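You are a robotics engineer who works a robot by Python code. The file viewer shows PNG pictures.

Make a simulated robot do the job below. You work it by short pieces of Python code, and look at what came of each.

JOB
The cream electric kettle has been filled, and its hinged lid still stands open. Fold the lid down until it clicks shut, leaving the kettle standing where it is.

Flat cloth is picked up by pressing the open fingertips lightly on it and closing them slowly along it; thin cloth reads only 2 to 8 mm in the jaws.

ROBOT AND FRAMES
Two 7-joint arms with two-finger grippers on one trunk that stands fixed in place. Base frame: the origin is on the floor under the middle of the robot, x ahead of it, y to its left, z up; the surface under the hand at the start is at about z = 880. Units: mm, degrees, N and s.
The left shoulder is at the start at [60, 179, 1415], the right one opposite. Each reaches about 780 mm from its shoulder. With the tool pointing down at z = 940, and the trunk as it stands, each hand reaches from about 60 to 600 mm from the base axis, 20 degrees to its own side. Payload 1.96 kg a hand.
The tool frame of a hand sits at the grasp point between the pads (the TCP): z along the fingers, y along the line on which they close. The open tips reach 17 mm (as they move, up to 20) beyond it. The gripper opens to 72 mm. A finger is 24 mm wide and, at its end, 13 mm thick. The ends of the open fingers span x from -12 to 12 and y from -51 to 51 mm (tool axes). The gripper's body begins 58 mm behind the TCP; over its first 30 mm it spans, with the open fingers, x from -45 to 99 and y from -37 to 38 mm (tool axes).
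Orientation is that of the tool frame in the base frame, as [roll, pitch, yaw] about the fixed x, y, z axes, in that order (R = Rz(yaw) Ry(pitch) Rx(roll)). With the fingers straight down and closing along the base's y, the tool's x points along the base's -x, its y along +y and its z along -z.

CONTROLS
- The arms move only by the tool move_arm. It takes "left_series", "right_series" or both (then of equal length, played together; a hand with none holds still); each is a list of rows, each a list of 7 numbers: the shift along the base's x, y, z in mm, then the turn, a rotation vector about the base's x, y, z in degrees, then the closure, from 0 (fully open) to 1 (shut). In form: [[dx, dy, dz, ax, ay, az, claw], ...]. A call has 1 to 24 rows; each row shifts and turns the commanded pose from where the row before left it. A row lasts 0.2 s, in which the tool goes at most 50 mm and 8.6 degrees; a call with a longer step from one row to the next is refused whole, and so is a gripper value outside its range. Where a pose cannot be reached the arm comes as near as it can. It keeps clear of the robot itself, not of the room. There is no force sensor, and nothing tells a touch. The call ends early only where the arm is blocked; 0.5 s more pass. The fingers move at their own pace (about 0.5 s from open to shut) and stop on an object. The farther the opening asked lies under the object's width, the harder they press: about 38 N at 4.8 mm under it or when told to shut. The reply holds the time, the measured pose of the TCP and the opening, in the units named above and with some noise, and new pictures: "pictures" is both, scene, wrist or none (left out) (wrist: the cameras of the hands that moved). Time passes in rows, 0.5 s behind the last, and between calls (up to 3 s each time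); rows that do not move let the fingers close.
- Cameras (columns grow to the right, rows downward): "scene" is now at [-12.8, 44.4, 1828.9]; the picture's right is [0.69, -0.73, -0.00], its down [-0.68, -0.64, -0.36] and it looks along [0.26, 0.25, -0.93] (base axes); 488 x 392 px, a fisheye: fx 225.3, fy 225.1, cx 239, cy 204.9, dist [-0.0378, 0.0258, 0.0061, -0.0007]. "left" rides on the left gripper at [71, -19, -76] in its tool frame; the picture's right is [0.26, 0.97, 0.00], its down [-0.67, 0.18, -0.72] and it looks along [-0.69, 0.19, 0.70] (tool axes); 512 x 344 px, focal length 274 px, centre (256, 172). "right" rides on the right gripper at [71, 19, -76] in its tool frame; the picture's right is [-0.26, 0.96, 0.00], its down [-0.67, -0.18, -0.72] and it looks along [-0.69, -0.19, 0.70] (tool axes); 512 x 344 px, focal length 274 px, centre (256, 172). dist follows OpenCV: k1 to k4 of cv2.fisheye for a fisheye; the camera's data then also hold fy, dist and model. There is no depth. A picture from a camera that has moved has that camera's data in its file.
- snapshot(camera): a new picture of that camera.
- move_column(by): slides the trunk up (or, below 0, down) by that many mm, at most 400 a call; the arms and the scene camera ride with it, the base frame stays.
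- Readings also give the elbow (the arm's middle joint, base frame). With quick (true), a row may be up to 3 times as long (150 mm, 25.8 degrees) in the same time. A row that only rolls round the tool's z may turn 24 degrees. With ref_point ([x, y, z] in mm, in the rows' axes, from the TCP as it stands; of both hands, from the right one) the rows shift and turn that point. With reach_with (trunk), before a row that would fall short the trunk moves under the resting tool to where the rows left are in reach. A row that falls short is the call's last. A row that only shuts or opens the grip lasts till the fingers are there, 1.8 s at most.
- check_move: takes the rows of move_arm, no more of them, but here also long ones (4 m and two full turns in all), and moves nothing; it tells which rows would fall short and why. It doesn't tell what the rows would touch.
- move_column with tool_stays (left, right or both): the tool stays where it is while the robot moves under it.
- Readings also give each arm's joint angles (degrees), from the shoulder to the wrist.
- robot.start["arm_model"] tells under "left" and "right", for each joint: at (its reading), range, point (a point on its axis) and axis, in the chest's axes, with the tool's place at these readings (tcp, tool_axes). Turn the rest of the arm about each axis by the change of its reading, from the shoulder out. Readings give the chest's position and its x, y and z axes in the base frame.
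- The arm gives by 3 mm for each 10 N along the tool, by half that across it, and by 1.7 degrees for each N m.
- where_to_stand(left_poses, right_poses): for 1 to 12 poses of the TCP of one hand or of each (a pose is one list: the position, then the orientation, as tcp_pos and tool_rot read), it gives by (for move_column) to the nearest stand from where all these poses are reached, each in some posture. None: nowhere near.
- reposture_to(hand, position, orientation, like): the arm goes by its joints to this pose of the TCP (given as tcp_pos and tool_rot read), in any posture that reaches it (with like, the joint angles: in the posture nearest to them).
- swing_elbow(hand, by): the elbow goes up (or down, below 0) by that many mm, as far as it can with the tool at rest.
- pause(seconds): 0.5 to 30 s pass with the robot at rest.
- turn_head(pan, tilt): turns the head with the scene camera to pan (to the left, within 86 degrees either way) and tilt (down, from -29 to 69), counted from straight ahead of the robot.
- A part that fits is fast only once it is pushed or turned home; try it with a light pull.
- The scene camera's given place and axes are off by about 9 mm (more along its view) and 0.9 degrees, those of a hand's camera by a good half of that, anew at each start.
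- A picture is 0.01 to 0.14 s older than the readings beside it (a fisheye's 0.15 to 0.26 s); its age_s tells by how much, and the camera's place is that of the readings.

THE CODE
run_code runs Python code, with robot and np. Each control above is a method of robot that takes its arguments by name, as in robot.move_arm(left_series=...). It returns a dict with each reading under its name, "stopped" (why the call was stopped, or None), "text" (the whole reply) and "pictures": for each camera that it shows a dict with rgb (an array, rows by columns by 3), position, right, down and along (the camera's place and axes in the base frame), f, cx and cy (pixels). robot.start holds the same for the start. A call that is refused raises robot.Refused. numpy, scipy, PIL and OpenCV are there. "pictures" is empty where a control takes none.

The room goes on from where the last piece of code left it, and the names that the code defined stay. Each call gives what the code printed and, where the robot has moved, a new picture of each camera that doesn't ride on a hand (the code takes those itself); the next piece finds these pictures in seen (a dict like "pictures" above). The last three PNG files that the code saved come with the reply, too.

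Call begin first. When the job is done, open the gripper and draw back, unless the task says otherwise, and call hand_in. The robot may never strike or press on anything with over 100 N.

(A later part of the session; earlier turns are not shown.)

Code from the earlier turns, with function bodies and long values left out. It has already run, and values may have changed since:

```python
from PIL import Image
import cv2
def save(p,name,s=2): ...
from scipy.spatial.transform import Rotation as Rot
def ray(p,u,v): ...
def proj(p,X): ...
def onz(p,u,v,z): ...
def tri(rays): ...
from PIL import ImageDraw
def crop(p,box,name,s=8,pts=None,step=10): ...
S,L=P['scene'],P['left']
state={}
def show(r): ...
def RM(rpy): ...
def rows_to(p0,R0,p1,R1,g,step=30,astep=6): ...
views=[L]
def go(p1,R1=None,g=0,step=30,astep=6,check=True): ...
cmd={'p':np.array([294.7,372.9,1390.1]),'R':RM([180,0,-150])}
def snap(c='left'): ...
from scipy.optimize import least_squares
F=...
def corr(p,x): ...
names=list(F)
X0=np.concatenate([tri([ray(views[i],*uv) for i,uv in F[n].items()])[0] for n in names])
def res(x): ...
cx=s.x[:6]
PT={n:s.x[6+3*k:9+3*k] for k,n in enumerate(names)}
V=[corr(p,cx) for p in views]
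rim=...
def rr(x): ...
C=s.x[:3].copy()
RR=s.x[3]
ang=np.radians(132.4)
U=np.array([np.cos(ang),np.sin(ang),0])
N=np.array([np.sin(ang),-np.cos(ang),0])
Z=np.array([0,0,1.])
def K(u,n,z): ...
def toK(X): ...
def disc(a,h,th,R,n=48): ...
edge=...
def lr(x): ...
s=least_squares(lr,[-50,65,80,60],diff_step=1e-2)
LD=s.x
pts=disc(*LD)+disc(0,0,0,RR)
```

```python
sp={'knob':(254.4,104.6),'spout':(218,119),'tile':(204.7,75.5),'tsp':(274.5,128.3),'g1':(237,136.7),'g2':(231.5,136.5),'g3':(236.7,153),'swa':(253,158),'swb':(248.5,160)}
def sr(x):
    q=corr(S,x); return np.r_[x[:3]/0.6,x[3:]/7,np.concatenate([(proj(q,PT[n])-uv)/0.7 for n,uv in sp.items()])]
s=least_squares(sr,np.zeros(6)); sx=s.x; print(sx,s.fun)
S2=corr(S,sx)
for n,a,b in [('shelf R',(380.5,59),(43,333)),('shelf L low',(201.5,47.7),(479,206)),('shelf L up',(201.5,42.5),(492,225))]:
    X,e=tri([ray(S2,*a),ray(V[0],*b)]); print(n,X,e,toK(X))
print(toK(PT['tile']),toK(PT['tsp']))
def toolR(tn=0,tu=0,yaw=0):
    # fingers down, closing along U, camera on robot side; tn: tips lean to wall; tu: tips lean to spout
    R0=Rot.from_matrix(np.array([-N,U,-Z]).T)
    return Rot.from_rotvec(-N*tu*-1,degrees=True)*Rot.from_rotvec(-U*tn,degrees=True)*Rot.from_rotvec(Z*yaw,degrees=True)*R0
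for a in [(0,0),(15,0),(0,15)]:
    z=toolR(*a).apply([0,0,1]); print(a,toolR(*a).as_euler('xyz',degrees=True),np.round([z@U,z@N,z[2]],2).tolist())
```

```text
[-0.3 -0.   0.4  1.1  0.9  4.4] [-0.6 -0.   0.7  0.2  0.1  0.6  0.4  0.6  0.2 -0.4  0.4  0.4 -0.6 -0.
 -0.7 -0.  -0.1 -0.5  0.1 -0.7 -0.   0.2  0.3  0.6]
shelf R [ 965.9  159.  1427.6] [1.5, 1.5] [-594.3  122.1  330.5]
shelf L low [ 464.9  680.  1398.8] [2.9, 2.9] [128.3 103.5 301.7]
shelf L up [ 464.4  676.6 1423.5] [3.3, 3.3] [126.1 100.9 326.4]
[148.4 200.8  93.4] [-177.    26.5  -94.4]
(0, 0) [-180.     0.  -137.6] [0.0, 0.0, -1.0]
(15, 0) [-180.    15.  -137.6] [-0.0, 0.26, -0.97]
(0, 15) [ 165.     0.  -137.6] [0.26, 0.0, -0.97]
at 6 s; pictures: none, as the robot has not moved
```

```python
R1=toolR(10,0)
print(toK(cmd['p']))
r=robot.move_arm(left_series=[[0,0,0,0,0,0,1]]); show(r)
go(K(-120,-130,190),R1,g=1)
go(K(-120,-10,125),R1,g=1,step=20)
p=corr(snap(),cx); crop(p,(60,0,460,300),'a.png',3,pts+[PT['knob']],step=20)
print(toK(state['left_tcp_pos']))
```

```text
[  97.2 -188.7  202.9]
{'stopped': None, 'clock': 7.4, 'left_tcp_pos': [267.0, 458.9, 1300.2], 'left_tool_rot': [180.0, -0.1, -150.0], 'left_finger_gap': 0.0, 'left_joint angles': [121.6, 75.1, 96.9, 119.8, 106.2, -88.4, -151.1], 'left_elbow': [-48.9, 421.1, 1490.1], 'chest position': [1.2, 2.6, 1414.7]}
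{'stopped': None, 'clock': 9.5, 'left_tcp_pos': [460.3, 338.6, 1289.5], 'left_tool_rot': [-180.0, 10.0, -137.7], 'left_finger_gap': 0.0, 'left_joint angles': [80.4, 69.8, 88.2, 108.3, 99.2, -78.6, -109.9], 'left_elbow': [137.4, 421.8, 1506.6], 'chest position': [4.0, 1.6, 1415.5]}
{'stopped': None, 'clock': 11.6, 'left_tcp_pos': [547.3, 418.9, 1223.6], 'left_tool_rot': [-179.9, 10.0, -137.8], 'left_finger_gap': 0.0, 'left_joint angles': [64.0, 80.5, 77.6, 73.9, 94.7, -74.4, -128.1], 'left_elbow': [207.2, 402.3, 1453.9], 'chest position': [3.5, 2.1, 1415.5]}
[-120.1  -11.7  126.5]
at 12 s; pictures: scene, a.png
```

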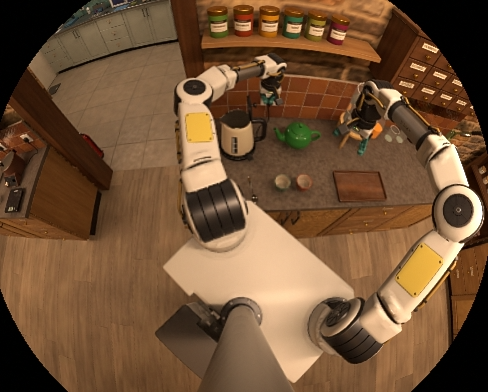

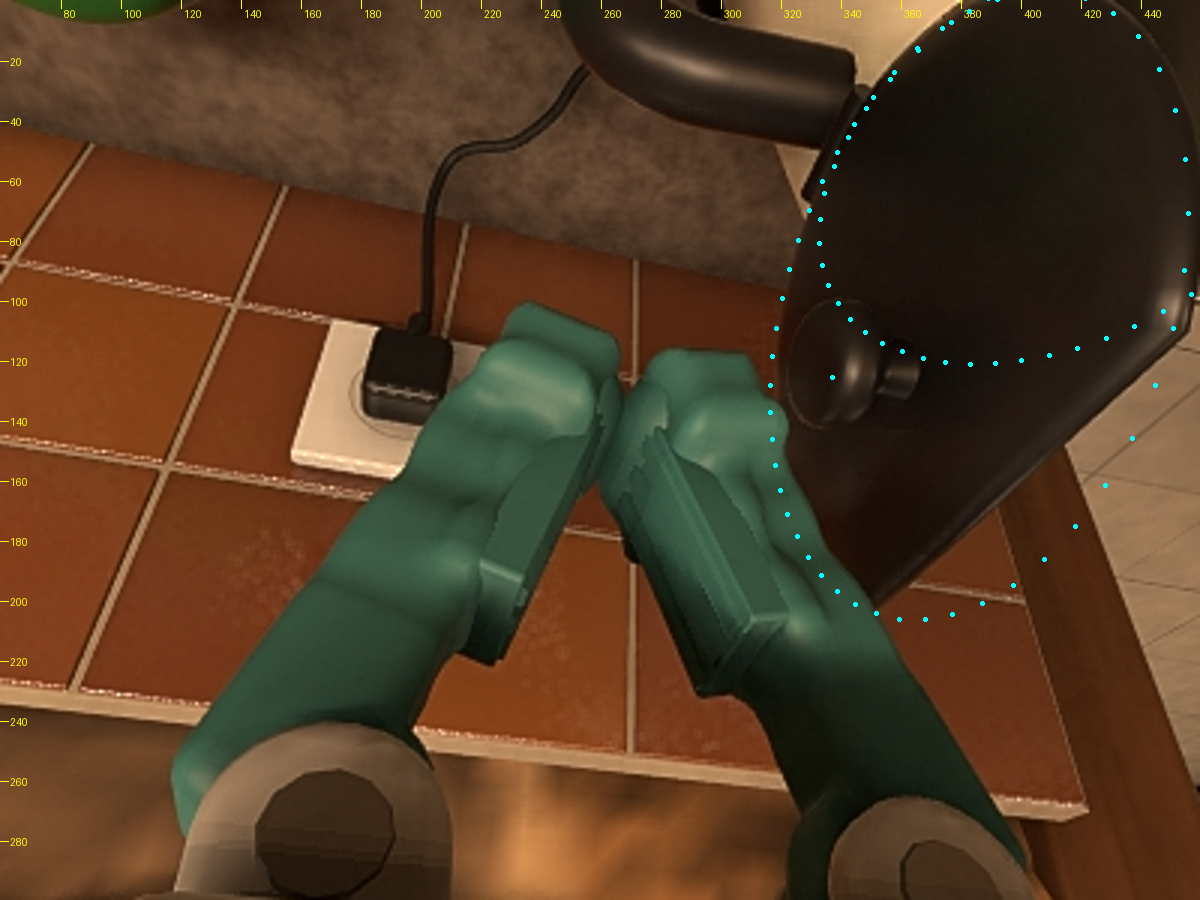

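```python
def onplane(p,u,v,X,n):
    o,d=ray(p,u,v); return o+d*((X-o)@n)/(d@n)
print('hinge',toK(onplane(p,338,48,C,N)))
print('knob top',toK(onplane(p,331,120,C,N)),'stem base',toK(onplane(p,365,123,C,N)))
T=np.array(state['left_tcp_pos']);Rt=RM(state['left_tool_rot'])
for uv in [(277,117),(309,118),(232,101),(264,113)]:
    print(Rt.inv().apply(onplane(p,*uv,T+Rt.apply([0,0,18]),Rt.apply([0,0,1]))-T))
H=np.array([-62.,4.])
def knobtop(th,l=76,h=29):
    t=np.radians(th); return H+l*np.array([np.cos(t),np.sin(t)])+h*np.array([-np.sin(t),np.cos(t)])
ref=np.array([3,14,17.])
def tcp_for(uz,R,ref=ref): return K(uz[0],0,uz[1])-R.apply(ref)
for th in [81,70,60,50,40,30,20,10,0]: print(th,knobtop(th),toK(tcp_for(knobtop(th),R1)))
st=tcp_for(knobtop(81)+[-12,-3],R1)
go(st,R1,g=1,step=10)
p=corr(snap(),cx); crop(p,(160,0,512,260),'a.png',3,[PT['knob']],step=20)
print(toK(state['left_tcp_pos']))
```

```text
hinge [-62.5   0.    5. ]
knob top [-77.1   0.   79.7] stem base [-55.6   0.   75.8]
[10.5  5.9 18. ]
[13.4 18.7 18. ]
[ 13.1 -13.2  18. ]
[11.   0.3 18. ]
81 [-78.8  83.6] [-92.8   0.  100.9]
70 [-63.3  85.3] [-77.3   0.  102.6]
60 [-49.1  84.3] [-63.1   0.  101.6]
50 [-35.4  80.9] [-49.4   0.   98.1]
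40 [-22.4  75.1] [-36.4   0.   92.3]
30 [-10.7  67.1] [-24.7   0.   84.4]
20 [-0.5 57.2] [-14.5   0.   74.5]
10 [ 7.8 45.8] [-6.2  0.  63. ]
0 [14. 33.] [ 0.   0.  50.3]
{'stopped': None, 'clock': 12.7, 'left_tcp_pos': [543.3, 439.1, 1195.2], 'left_tool_rot': [-179.9, 10.0, -137.7], 'left_finger_gap': 0.0, 'left_joint angles': [64.4, 83.4, 75.5, 71.3, 93.4, -71.7, -130.9], 'left_elbow': [205.2, 404.8, 1439.1], 'chest position': [4.3, 2.0, 1413.6]}
[-102.5   -1.    98.1]
at 13 s; pictures: scene, a.png
```

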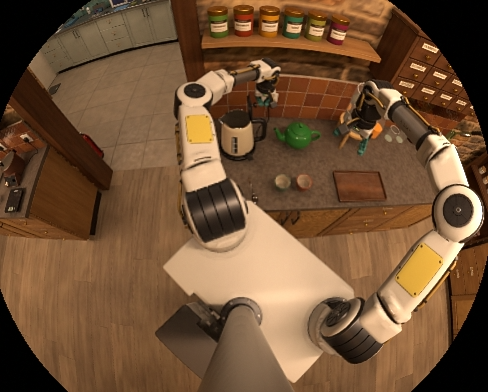

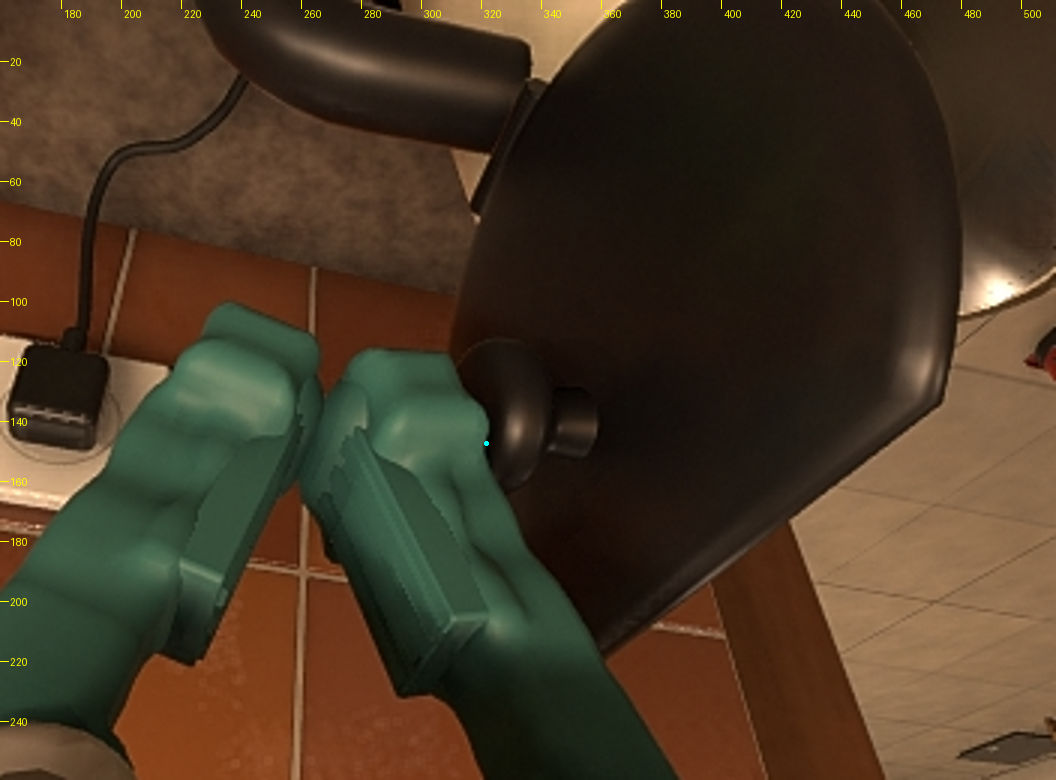

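```python
def path(Ps,R=None,g=1):
    rows=[];p0=cmd['p']
    for q in Ps: rows.append(list(map(float,q-p0))+[0,0,0,g]); p0=q
    t=robot.check_move(left_series=rows)['text']
    if 'every row is in reach' not in t: print('NOT MOVED',t); return
    r=robot.move_arm(left_series=rows); show(r); cmd['p']=p0; print(toK(r['left_tcp_pos']))
ref=np.array([2,15,16.])
Ps=[tcp_for(knobtop(th,73,28),R1,ref) for th in np.arange(86,49,-3)]
path(Ps)
p=corr(snap(),cx); crop(p,(0,0,512,344),'a.png',2,disc(0,0,0,RR),step=20)
```

```text
{'stopped': None, 'clock': 15.7, 'left_tcp_pos': [506.9, 475.6, 1191.4], 'left_tool_rot': [-179.9, 10.0, -137.7], 'left_finger_gap': 0.0, 'left_joint angles': [72.5, 82.7, 75.1, 76.0, 93.5, -70.1, -134.3], 'left_elbow': [172.9, 425.8, 1440.6], 'chest position': [3.9, 2.1, 1413.6]}
[-51.   -3.3  94.3]
at 16 s; pictures: scene, a.png
```

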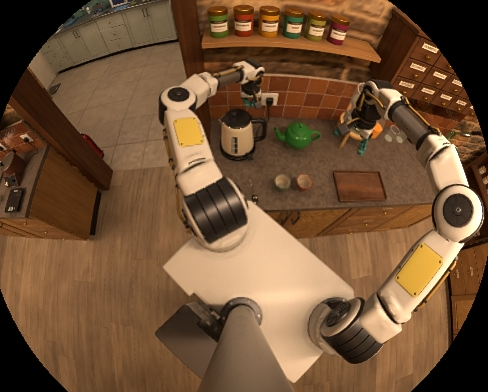

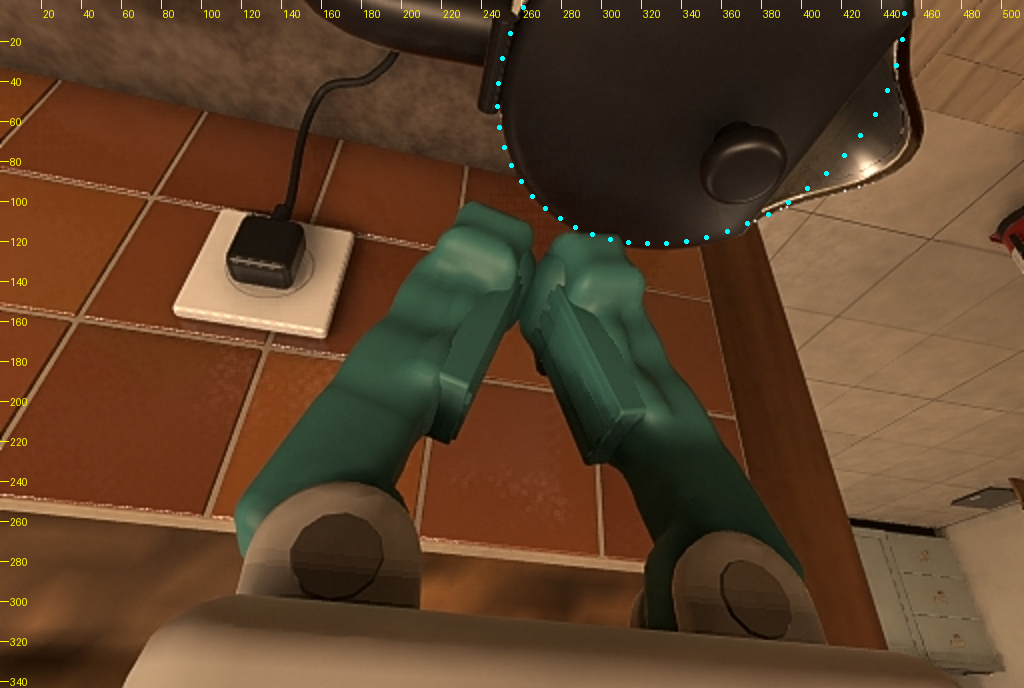

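```python
pA=p
k=toK(onplane(p,372,83,C,N)); print(k)
go(K(-20,-90,110),R1,g=1)
R2=toolR(30,0)
go(K(-10,-150,45),R2,g=1)
p=corr(snap(),cx); pB=p; save(p,'a.png',2)
SIDE=(cmd['p'].copy(),R2)
```

```text
[16.6  0.  21.4]
{'stopped': None, 'clock': 17.6, 'left_tcp_pos': [419.1, 440.0, 1208.3], 'left_tool_rot': [-179.9, 10.0, -137.7], 'left_finger_gap': 0.0, 'left_joint angles': [91.1, 76.3, 77.7, 105.5, 91.6, -68.8, -123.5], 'left_elbow': [88.7, 442.9, 1471.1], 'chest position': [2.2, 2.0, 1414.0]}
{'stopped': None, 'clock': 19.6, 'left_tcp_pos': [369.4, 406.6, 1142.6], 'left_tool_rot': [-180.0, 29.6, -137.6], 'left_finger_gap': 0.0, 'left_joint angles': [100.7, 78.0, 64.3, 130.7, 48.3, -57.7, -91.2], 'left_elbow': [40.3, 446.9, 1453.8], 'chest position': [2.0, 2.0, 1413.6]}
at 20 s; pictures: scene, a.png
```

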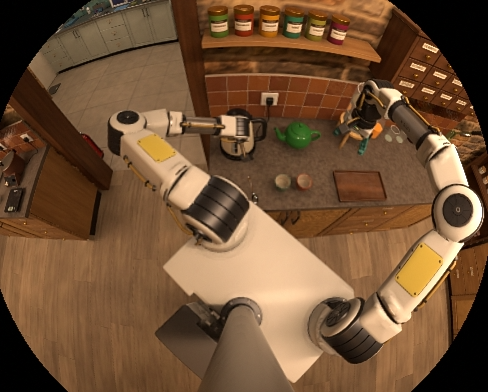

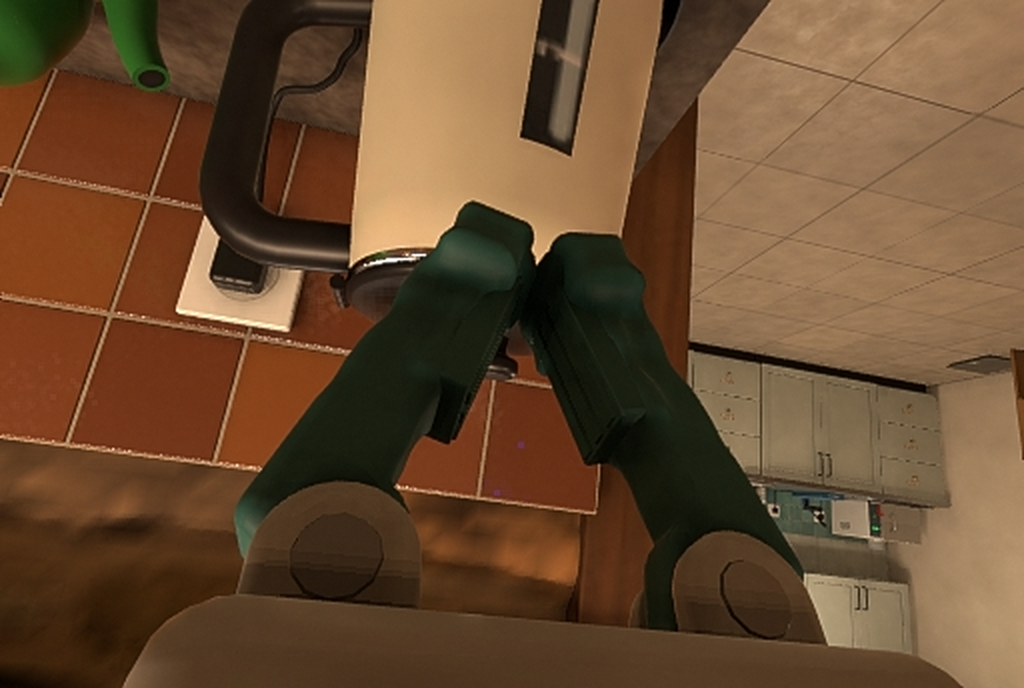

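```python
r=robot.move_arm(left_series=[[0,0,0,0,0,0,0]]); show(r)
p=corr(snap(),cx); pB=p; crop(p,(150,100,340,210),'a.png',6)
```

```text
{'stopped': None, 'clock': 20.5, 'left_tcp_pos': [369.5, 406.6, 1142.8], 'left_tool_rot': [-180.0, 29.9, -137.6], 'left_finger_gap': 71.8, 'left_joint angles': [100.7, 78.0, 64.2, 130.9, 48.0, -57.7, -91.0], 'left_elbow': [40.3, 446.9, 1453.8], 'chest position': [2.2, 2.0, 1413.6]}
at 21 s; pictures: scene, a.png
```

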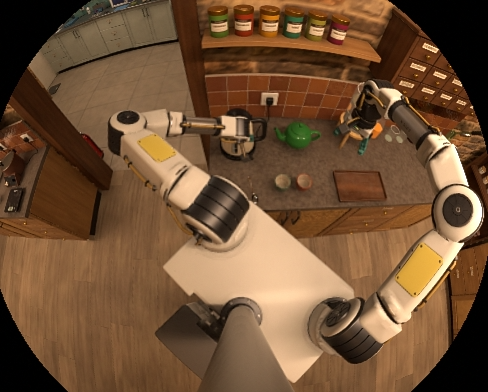

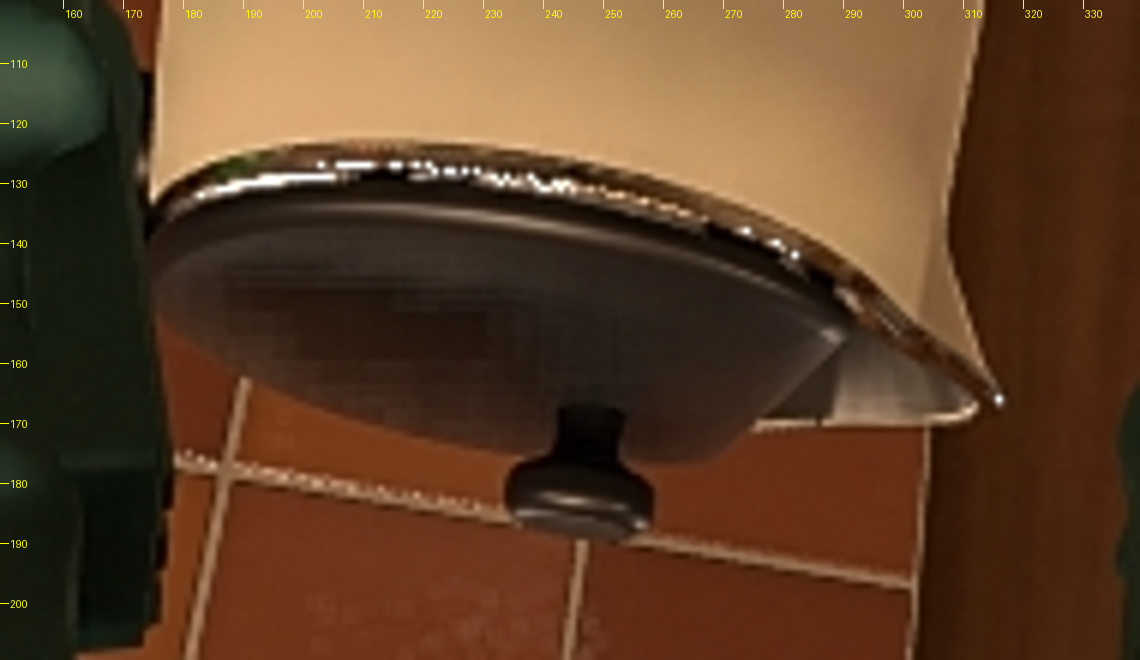

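```python
print('knob top',toK(onplane(pB,246,186,C,N)))
X,e=tri([ray(pA,372,83),ray(pB,246,186)]); print(toK(X),e)
X,e=tri([ray(pA,372,118),ray(pB,267,176.5)]); print('lid far corner',toK(X),e)
print('near corner',toK(onplane(pB,290,155.5,K(0,-42,0),N)))
r=robot.move_arm(left_series=[[0,0,0,0,0,0,1]])
R3=toolR(3,0)
go(K(0,-110,100),toolR(15,0),g=1)
go(K(13,0,80),R3,g=1,step=20)
p=corr(snap(),cx); crop(p,(100,0,440,240),'a.png',3,disc(0,0,0,RR),step=20); print(toK(state['left_tcp_pos']))
```

```text
knob top [14.3 -0.  26.1]
[13.5 -3.2 26.7] [0.2, 0.2]
lid far corner [44.1 37.6  4.6] [1.5, 1.5]
near corner [ 40.7 -42.    2.8]
{'stopped': None, 'clock': 22.7, 'left_tcp_pos': [393.0, 442.8, 1199.7], 'left_tool_rot': [-179.9, 14.8, -137.5], 'left_finger_gap': 0.0, 'left_joint angles': [97.4, 72.6, 74.4, 114.8, 86.1, -61.1, -118.6], 'left_elbow': [56.8, 441.4, 1487.3], 'chest position': [2.8, 3.4, 1416.9]}
{'stopped': None, 'clock': 24.5, 'left_tcp_pos': [464.8, 523.8, 1178.3], 'left_tool_rot': [179.9, 2.6, -137.7], 'left_finger_gap': 0.0, 'left_joint angles': [75.3, 83.9, 72.4, 68.0, 100.9, -73.9, -147.1], 'left_elbow': [161.4, 428.9, 1435.2], 'chest position': [2.6, 3.4, 1416.9]}
[13.  -1.9 81.2]
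at 25 s; pictures: scene, a.png
```

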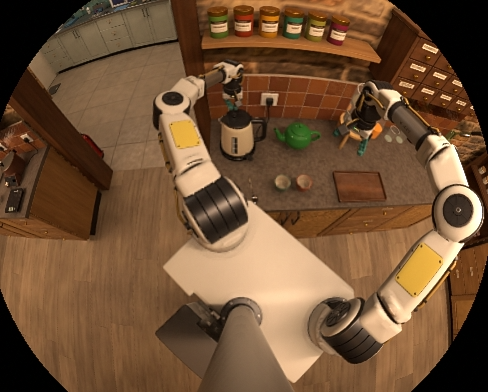

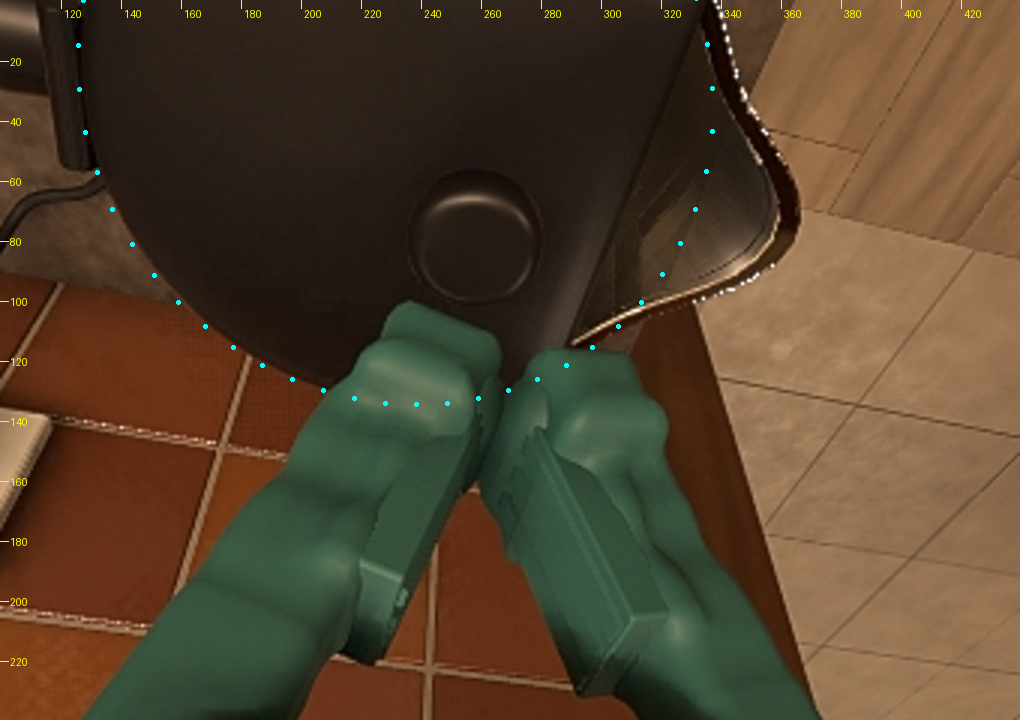

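```python
X,e=tri([ray(p,258,82),ray(pA,372,83),ray(pB,246,186)]); print(toK(X),e)
log=[]
def stepto(z,u=12.5,n=-1):
    q=K(u,n,z); rows=rows_to(cmd['p'],cmd['R'],q,cmd['R'],1,step=6)
    r=robot.move_arm(left_series=rows); cmd['p']=q; state.update(r)
    pp=corr(snap(),cx); log.append((z,r,pp))
    print(z,toK(r['left_tcp_pos']),np.round(r['left_tool_rot'],1),r['chest position'],r['stopped'])
    return pp
for z in [56,51,48,46,44]: stepto(z)
def sheet(L,box,name,s=2,cols=3):
    w,h=(box[2]-box[0])*s,(box[3]-box[1])*s
    im=Image.new('RGB',(w*cols,h*int(np.ceil(len(L)/cols))))
    for i,(z,r,pp) in enumerate(L):
        a=(255*(pp['rgb']/255.)**0.7).astype(np.uint8)
        t=Image.fromarray(a).crop(box).resize((w,h),Image.BICUBIC); ImageDraw.Draw(t).text((5,5),str(z),fill='yellow'); im.paste(t,((i%cols)*w,(i//cols)*h))
    im.save(name)
sheet(log,(190,60,420,220),'a.png')
```

```text
[13.7 -3.3 26.6] [0.3, 0.3, 0.2]
56 [11.8 -2.9 58.7] [ 179.8    2.7 -137.7] [3.0, 3.5, 1416.9] None
51 [12.8 -2.3 52.2] [ 179.9    2.7 -137.7] [3.0, 3.5, 1416.9] None
48 [13.7 -2.  47.7] [ 179.8    2.7 -137.7] [3.0, 3.4, 1416.9] None
46 [13.  -1.7 47.1] [ 179.8    2.7 -137.7] [2.9, 3.4, 1416.9] None
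44 [12.8 -1.9 44.2] [ 179.8    2.7 -137.7] [3.0, 3.4, 1416.9] None
at 28 s; pictures: scene, a.png
```

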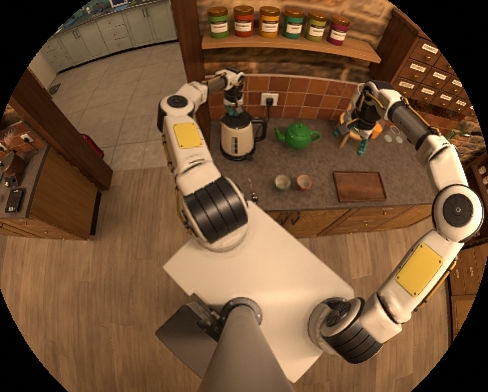

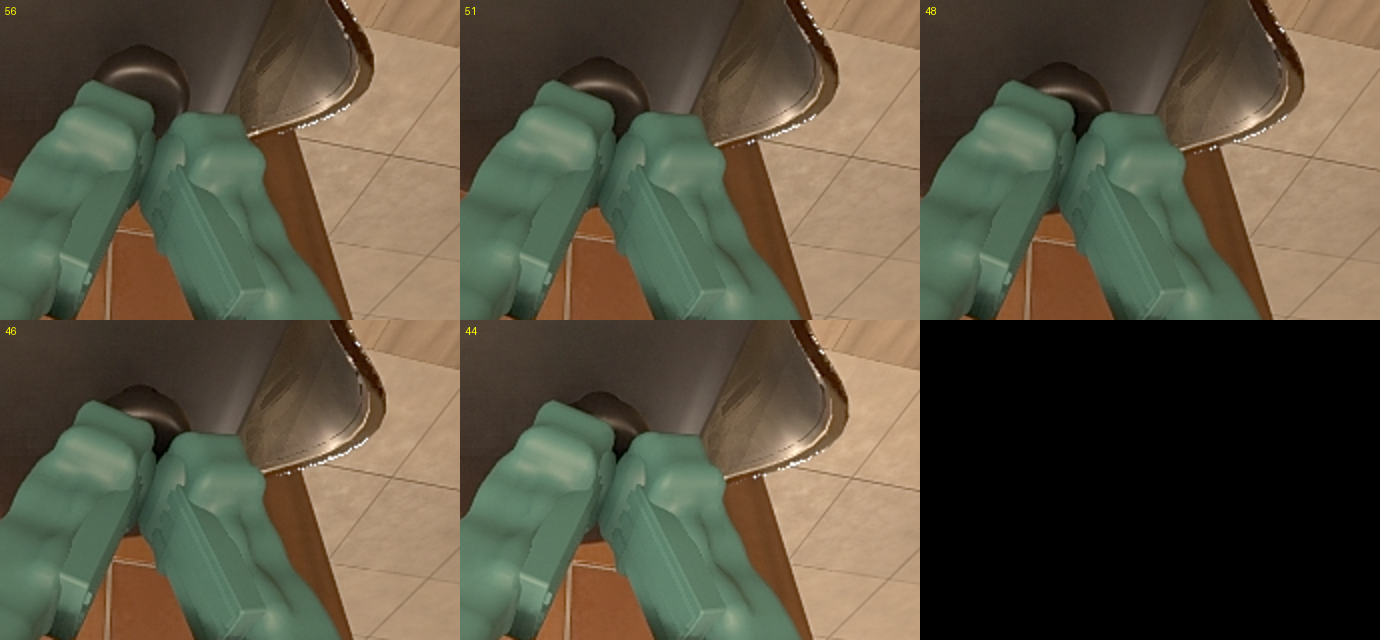

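```python
for z in [42,40,38]: stepto(z)
sheet(log[-4:],(190,40,420,200),'a.png',3,2)
def shift(a,b,box):
    g=lambda p:cv2.cvtColor(p['rgb'],cv2.COLOR_RGB2GRAY).astype(np.float32)
    A,B=g(a),g(b); t=A[box[1]:box[3],box[0]:box[2]]
    m=12; Sx=B[box[1]-m:box[3]+m,box[0]-m:box[2]+m]
    t=cv2.resize(t,None,fx=5,fy=5,interpolation=cv2.INTER_CUBIC);Sx=cv2.resize(Sx,None,fx=5,fy=5,interpolation=cv2.INTER_CUBIC)
    r=cv2.matchTemplate(Sx,t,cv2.TM_CCOEFF_NORMED); _,v,_,l=cv2.minMaxLoc(r); return np.array(l)/5-m
for i in range(1,len(log)): print(log[i][0],'spout',shift(log[i-1][2],log[i][2],(350,80,395,135)),'hinge',shift(log[i-1][2],log[i][2],(60,20,120,100)))
```

```text
42 [13.8 -1.9 42.5] [ 179.8    2.7 -137.7] [3.0, 3.4, 1416.9] None
40 [13.6 -1.7 42.8] [ 179.8    2.8 -137.7] [2.4, 3.4, 1417.0] None
38 [13.6 -1.8 42.7] [ 179.8    2.9 -137.7] [2.2, 2.7, 1417.8] None
51 spout [2.4 5.2] hinge [-4.6  4.6]
48 spout [3.  2.2] hinge [-3.  2.]
46 spout [1. 1.] hinge [-1.2  1.2]
44 spout [1.2 3. ] hinge [-2.   2.8]
42 spout [0. 2.] hinge [-2.6  2. ]
40 spout [0.8 0. ] hinge [-1.2 -0.4]
38 spout [0.2 0. ] hinge [0.  0.2]
at 30 s; pictures: scene, a.png
```

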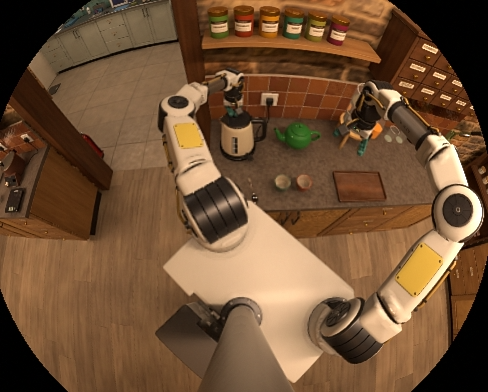

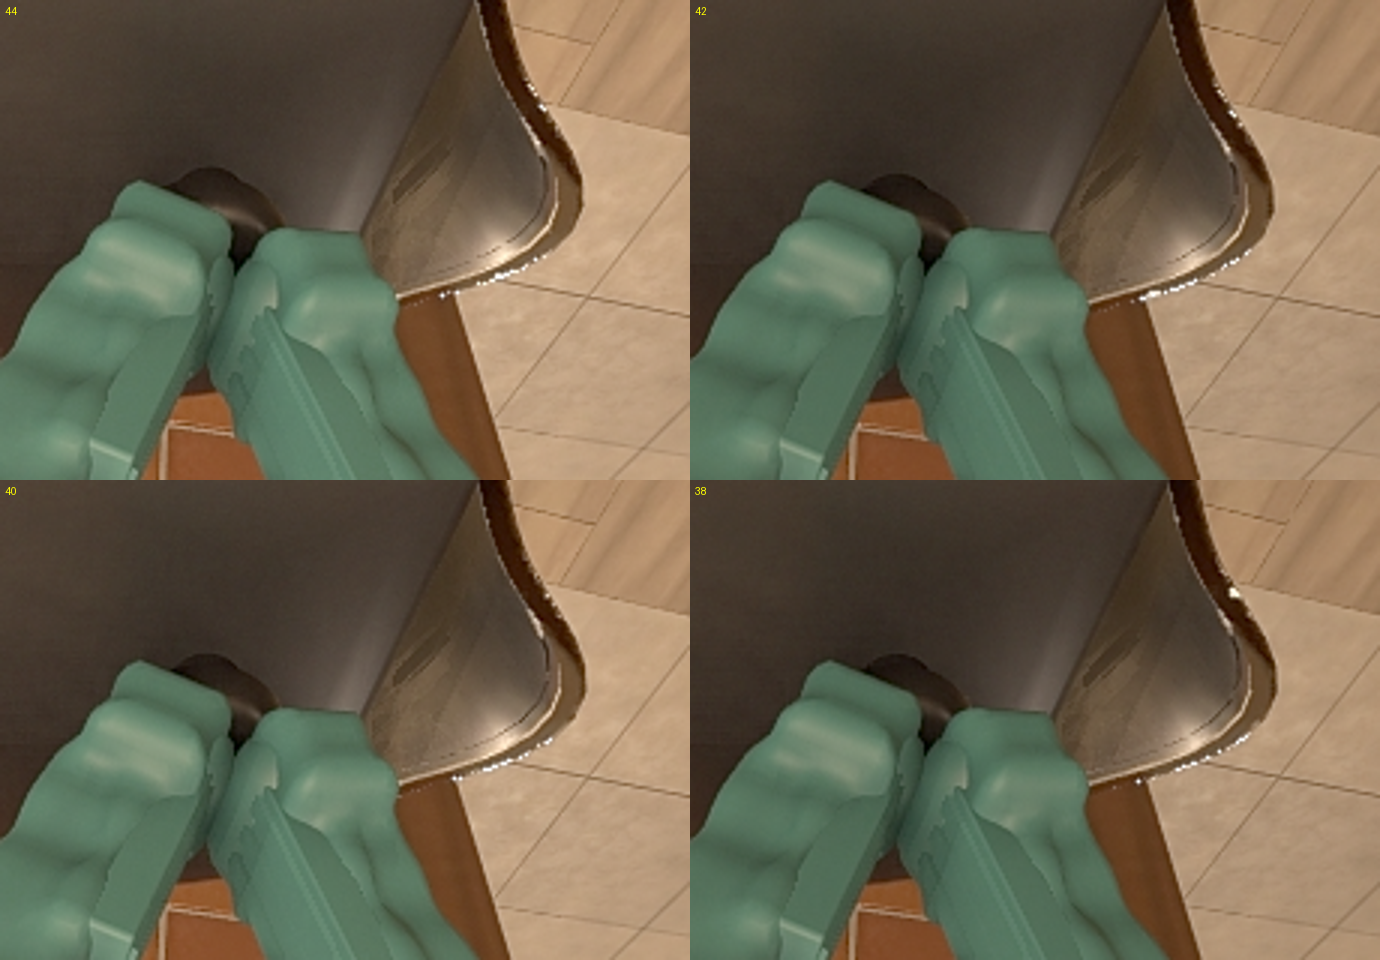

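```python
for z in [36,34.5,33]: stepto(z)
sheet(log[-4:],(190,40,420,200),'a.png',3,2)
for i in range(len(log)-3,len(log)): print(log[i][0],'spout',shift(log[i-1][2],log[i][2],(350,80,395,135)),'hinge',shift(log[i-1][2],log[i][2],(60,20,120,100)))
```

```text
36 [13.6 -1.8 42.6] [ 179.8    2.9 -137.7] [1.9, 2.2, 1417.8] None
34.5 [13.6 -1.8 42.6] [ 179.8    2.9 -137.7] [0.8, 1.3, 1416.7] None
33 [13.7 -1.9 42.6] [ 179.8    2.9 -137.7] [0.5, 1.0, 1416.7] None
36 spout [0.  0.2] hinge [0. 0.]
34.5 spout [0. 0.] hinge [0. 0.]
33 spout [0. 0.] hinge [0. 0.]
at 31 s; pictures: scene, a.png
```

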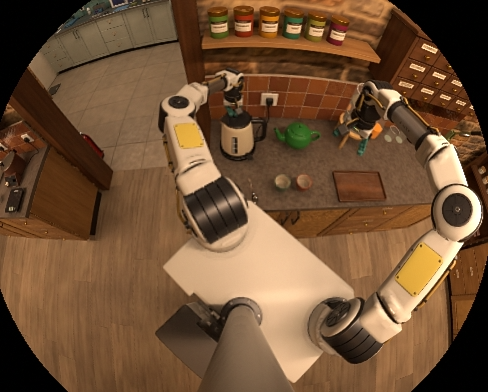

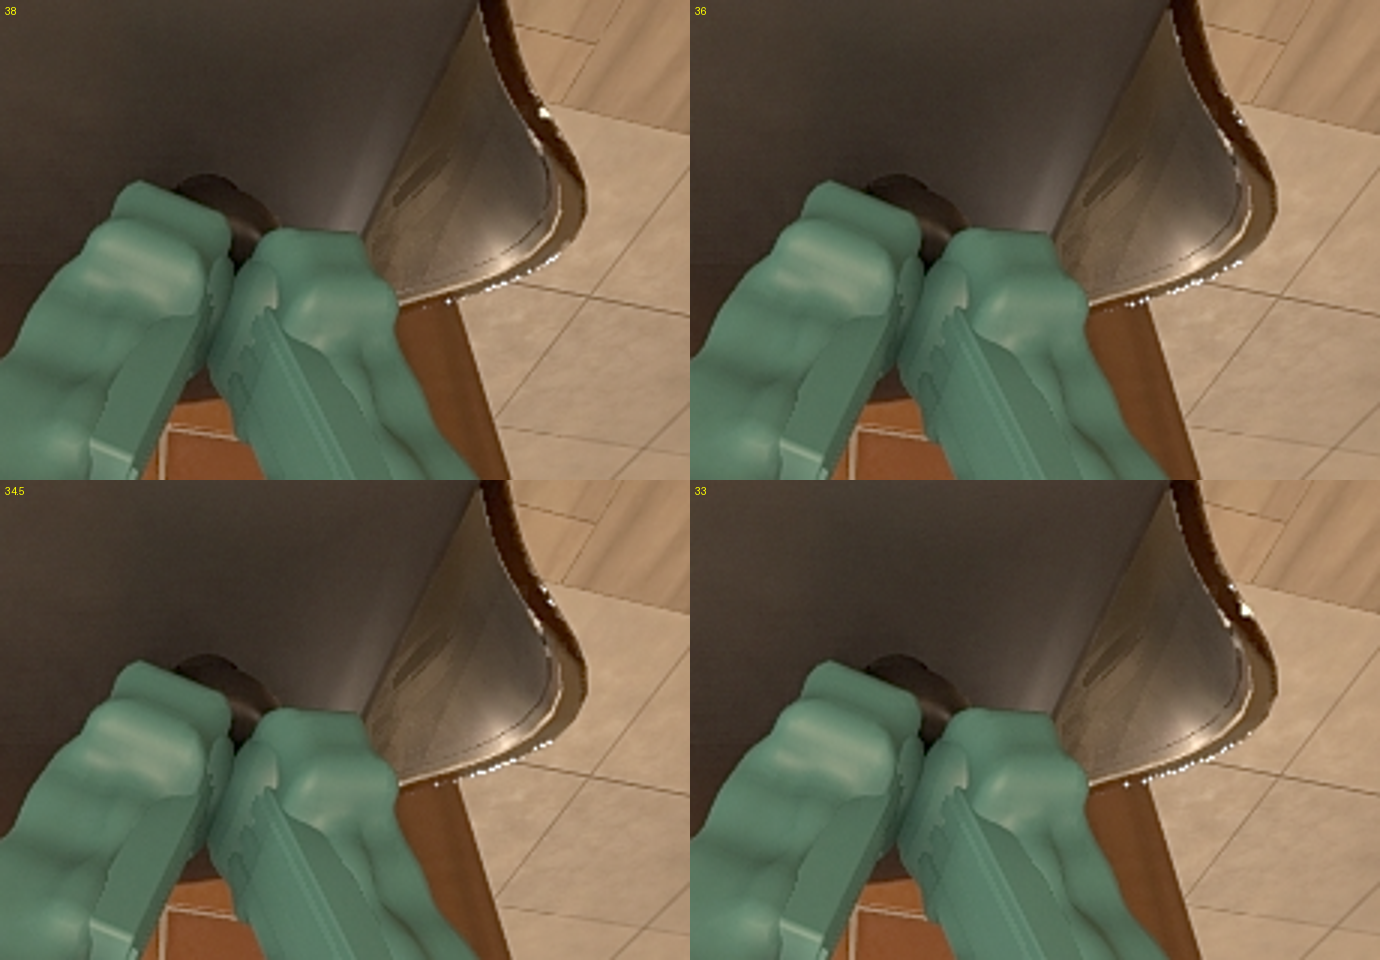

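```python
stepto(48); stepto(80)
go(K(0,-110,100),toolR(15,0),g=1)
go(SIDE[0],SIDE[1],g=1)
r=robot.move_arm(left_series=[[0,0,0,0,0,0,0]]); show(r)
pC=corr(snap(),cx); crop(pC,(150,100,340,210),'a.png',6); crop(pB,(150,100,340,210),'b.png',6)
print('knob',shift(pB,pC,(230,163,262,193)),'lid corner',shift(pB,pC,(268,150,292,180)),'spout',shift(pB,pC,(296,140,322,175)),'gauge',shift(pB,pC,(255,50,295,85)))
```

```text
48 [12.7 -2.7 50.3] [ 179.8    2.9 -137.7] [2.4, 2.3, 1416.2] None
80 [13.7 -1.5 82.1] [ 179.8    2.9 -137.6] [2.5, 2.6, 1416.3] None
{'stopped': None, 'clock': 34.6, 'left_tcp_pos': [392.4, 438.8, 1199.4], 'left_tool_rot': [179.8, 14.9, -137.6], 'left_finger_gap': 0.0, 'left_joint angles': [96.9, 71.6, 73.9, 115.0, 86.5, -60.6, -118.0], 'left_elbow': [61.8, 438.2, 1491.1], 'chest position': [0.8, 1.4, 1415.8]}
{'stopped': None, 'clock': 35.7, 'left_tcp_pos': [370.6, 406.7, 1144.8], 'left_tool_rot': [179.7, 30.1, -137.4], 'left_finger_gap': 0.0, 'left_joint angles': [99.2, 75.2, 63.1, 131.0, 48.3, -56.0, -88.2], 'left_elbow': [49.6, 444.0, 1468.0], 'chest position': [1.2, 2.5, 1412.6]}
{'stopped': None, 'clock': 36.9, 'left_tcp_pos': [370.5, 406.7, 1145.2], 'left_tool_rot': [179.8, 29.8, -137.5], 'left_finger_gap': 71.7, 'left_joint angles': [99.2, 75.1, 63.2, 131.0, 48.7, -55.9, -88.4], 'left_elbow': [49.6, 444.0, 1468.0], 'chest position': [1.2, 2.4, 1412.6]}
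knob [ 0.6 -1.4] lid corner [ 0.4 -1.4] spout [ 0.4 -1.4] gauge [ 1.  -1.4]
at 37 s; pictures: scene, a.png, b.png
```

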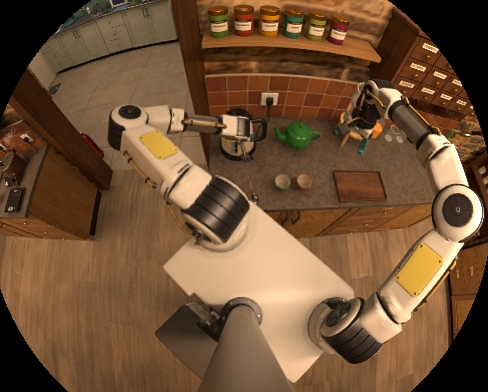

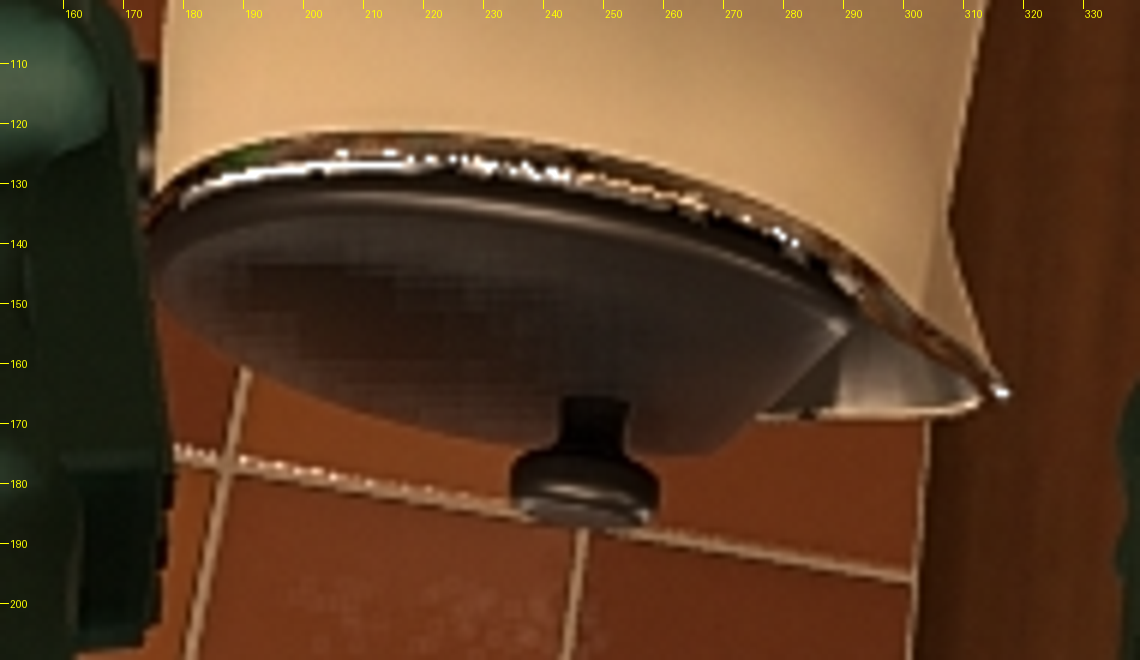

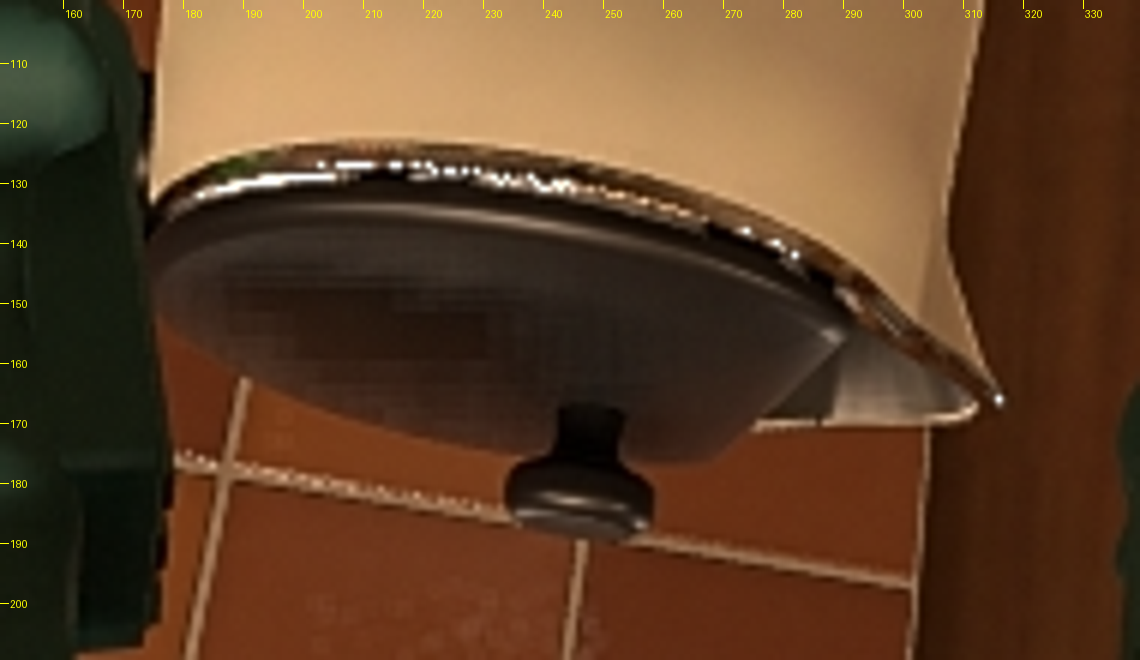

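```python
def oncyl(p,u,v,r,far=False):
    o,d=ray(p,u,v); o2=(o-C)[:2]; a=d[:2]@d[:2]; b=2*o2@d[:2]; c=o2@o2-r*r
    D=b*b-4*a*c
    if D<0: return np.full(3,np.nan)
    return toK(o+d*(-b+(1 if far else -1)*np.sqrt(D))/(2*a))
g=cv2.GaussianBlur(cv2.cvtColor(pC['rgb'],cv2.COLOR_RGB2GRAY).astype(np.float32),(3,1),0)
for u,vb,vh in [(190,123,135),(200,122,133),(215,121,133),(230,122,134),(245,124,137),(260,128,141),(275,135,147),(283,139,151)]:
    col=g[:,u]; a=vh-3+np.argmax(col[vh-3:vh+4]); a=a+0.5*(col[a-1]-col[a+1])/(col[a-1]-2*col[a]+col[a+1])
    dd=-np.diff(col); b=vb-4+np.argmax(dd[vb-4:vb+4])+.5
    A=oncyl(pC,u,a,58);B=oncyl(pC,u,b,60); print(u,'lid edge',A,'band bottom',B,'diff',round(A[2]-B[2],1))
for z,r,pp in log[:-1]:
    g=pp['rgb'].astype(float); col=g[165:215,248:252,0].mean(1); v=165+np.argmax(np.diff(col))+.5
    print(z,round(toK(r['left_tcp_pos'])[2],1),v,oncyl(pp,249.5,v,59,True))
```

```text
190 lid edge [-43.8 -38.    4.9] band bottom [-46.  -38.5  -7.4] diff 12.3
200 lid edge [-36.8 -44.9   1. ] band bottom [-38.3 -46.2  -7.6] diff 8.6
215 lid edge [-25.6 -52.    1. ] band bottom [-27.  -53.6  -7. ] diff 8.1
230 lid edge [-14.4 -56.2   1.5] band bottom [-15.9 -57.8  -6.9] diff 8.4
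245 lid edge [ -3.1 -57.9   1.4] band bottom [ -4.6 -59.8  -7. ] diff 8.4
260 lid edge [  8.9 -57.3   1.2] band bottom [  7.3 -59.6  -7.3] diff 8.5
275 lid edge [ 22.2 -53.6   1.1] band bottom [ 20.4 -56.4  -7.2] diff 8.4
283 lid edge [ 30.7 -49.2   3.9] band bottom [ 28.8 -52.6  -3.5] diff 7.5
56 58.7 174.5 [24.3 53.8 14.6]
51 52.2 177.5 [23.4 54.2 13.1]
48 47.7 177.5 [24.  53.9 11.3]
46 47.1 179.5 [23.9 53.9 10.1]
44 44.2 181.5 [24.  53.9  8.2]
42 42.5 182.5 [25.2 53.3  8.8]
40 42.8 182.5 [24.1 53.8  8.1]
38 42.7 182.5 [24.1 53.8  8. ]
36 42.6 182.5 [23.3 54.2  8. ]
34.5 42.6 174.5 [23.2 54.2  1.5]
33 42.6 174.5 [23.2 54.3  1.4]
48 50.3 178.5 [24.9 53.5 11.4]
at 37 s; pictures: none, as the robot has not moved
```

```python
for z,r,pp in log[1:-1]:
    g=pp['rgb'].astype(float); col=(g[158:185,253:256,0]-g[158:185,253:256,1]).mean(1)
    thr=0.6*col[-6:].max(); i=np.argmax(col>thr); v=158+i-(col[i]-thr)/(col[i]-col[i-1])
    print(z,round(toK(r['left_tcp_pos'])[2],1),round(v,1),oncyl(pp,254,v,59,True))
go([294.7,372.9,1300],toolR(10,0),g=0)
go([294.7,372.9,1390.1],RM([180,0,-150]),g=0)
robot.pause(seconds=2)
pD=corr(snap(),cx); crop(pD,(160,25,300,210),'a.png',5,[PT[n] for n in ['spout','g1','g2','g3','swa','swb']])
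s2=snap('scene'); crop(s2,(190,80,400,215),'b.png',5)
```

```text
51 52.2 165.2 [25.9 53.   2.9]
48 47.7 166.8 [26.5 52.7  2.6]
46 47.1 168.1 [26.4 52.7  0.8]
44 44.2 171.0 [26.5 52.7 -0.1]
42 42.5 173.2 [27.7 52.1  1.6]
40 42.8 173.5 [26.6 52.6  1.1]
38 42.7 173.7 [26.6 52.6  1.2]
36 42.6 173.6 [25.9 53.   1.1]
34.5 42.6 173.6 [25.9 53.   1.1]
33 42.6 173.7 [25.8 53.   1.1]
48 50.3 166.0 [27.4 52.2  1.2]
{'stopped': None, 'clock': 38.5, 'left_tcp_pos': [292.5, 370.8, 1302.7], 'left_tool_rot': [-179.6, 10.2, -137.5], 'left_finger_gap': 71.7, 'left_joint angles': [123.3, 61.7, 100.9, 138.1, 108.0, -70.2, -120.7], 'left_elbow': [-39.0, 392.2, 1547.9], 'chest position': [1.2, 2.0, 1413.8]}
{'stopped': None, 'clock': 39.8, 'left_tcp_pos': [293.1, 372.9, 1392.6], 'left_tool_rot': [-179.9, 0.1, -149.8], 'left_finger_gap': 71.7, 'left_joint angles': [118.5, 61.1, 111.9, 122.3, 125.5, -90.8, -139.9], 'left_elbow': [-19.8, 393.9, 1556.1], 'chest position': [1.7, 1.3, 1414.2]}
at 42 s; pictures: scene, a.png, b.png
```

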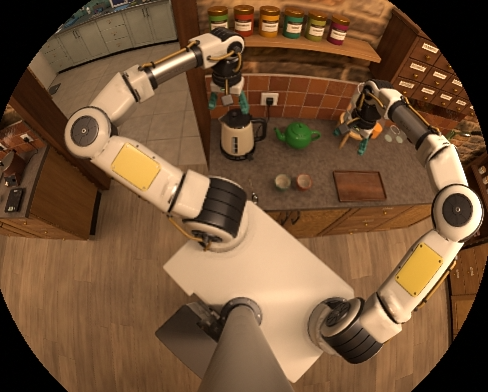

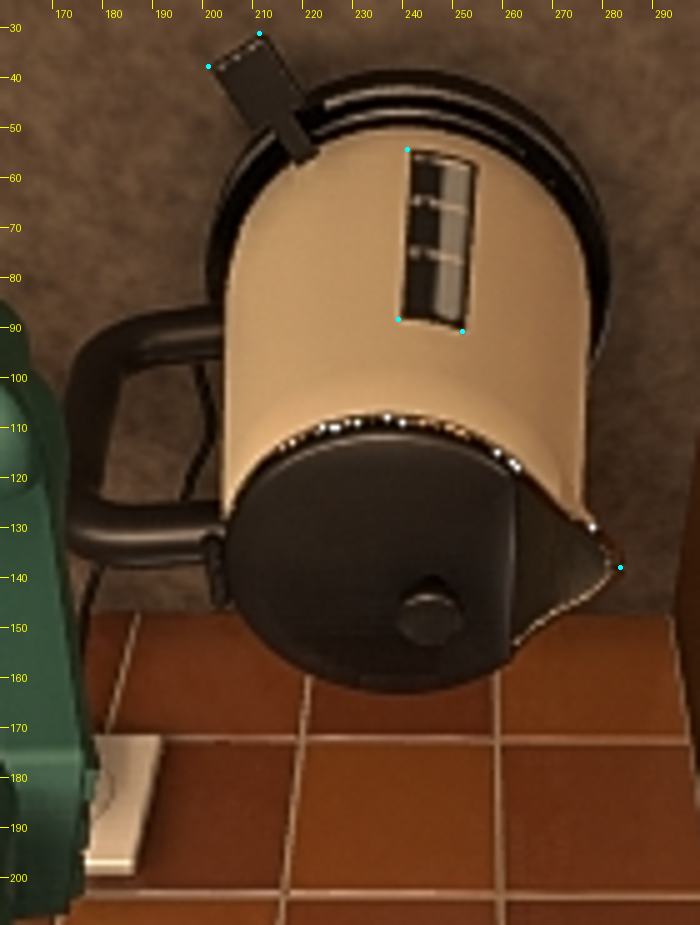

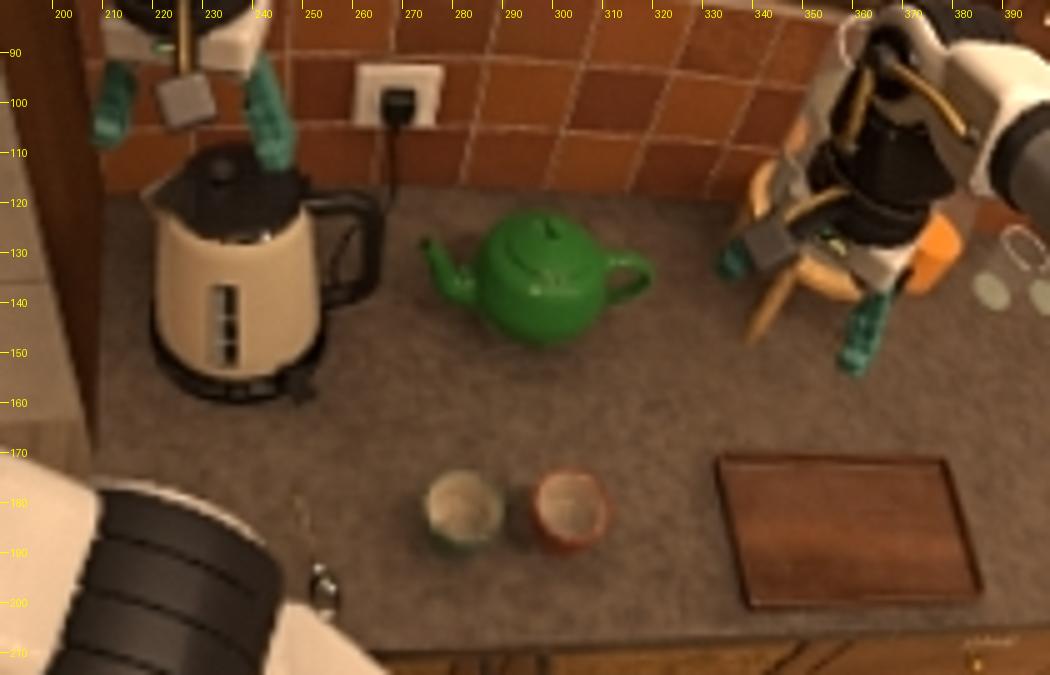

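Request:
hand_in()

```text
Handed in.
```

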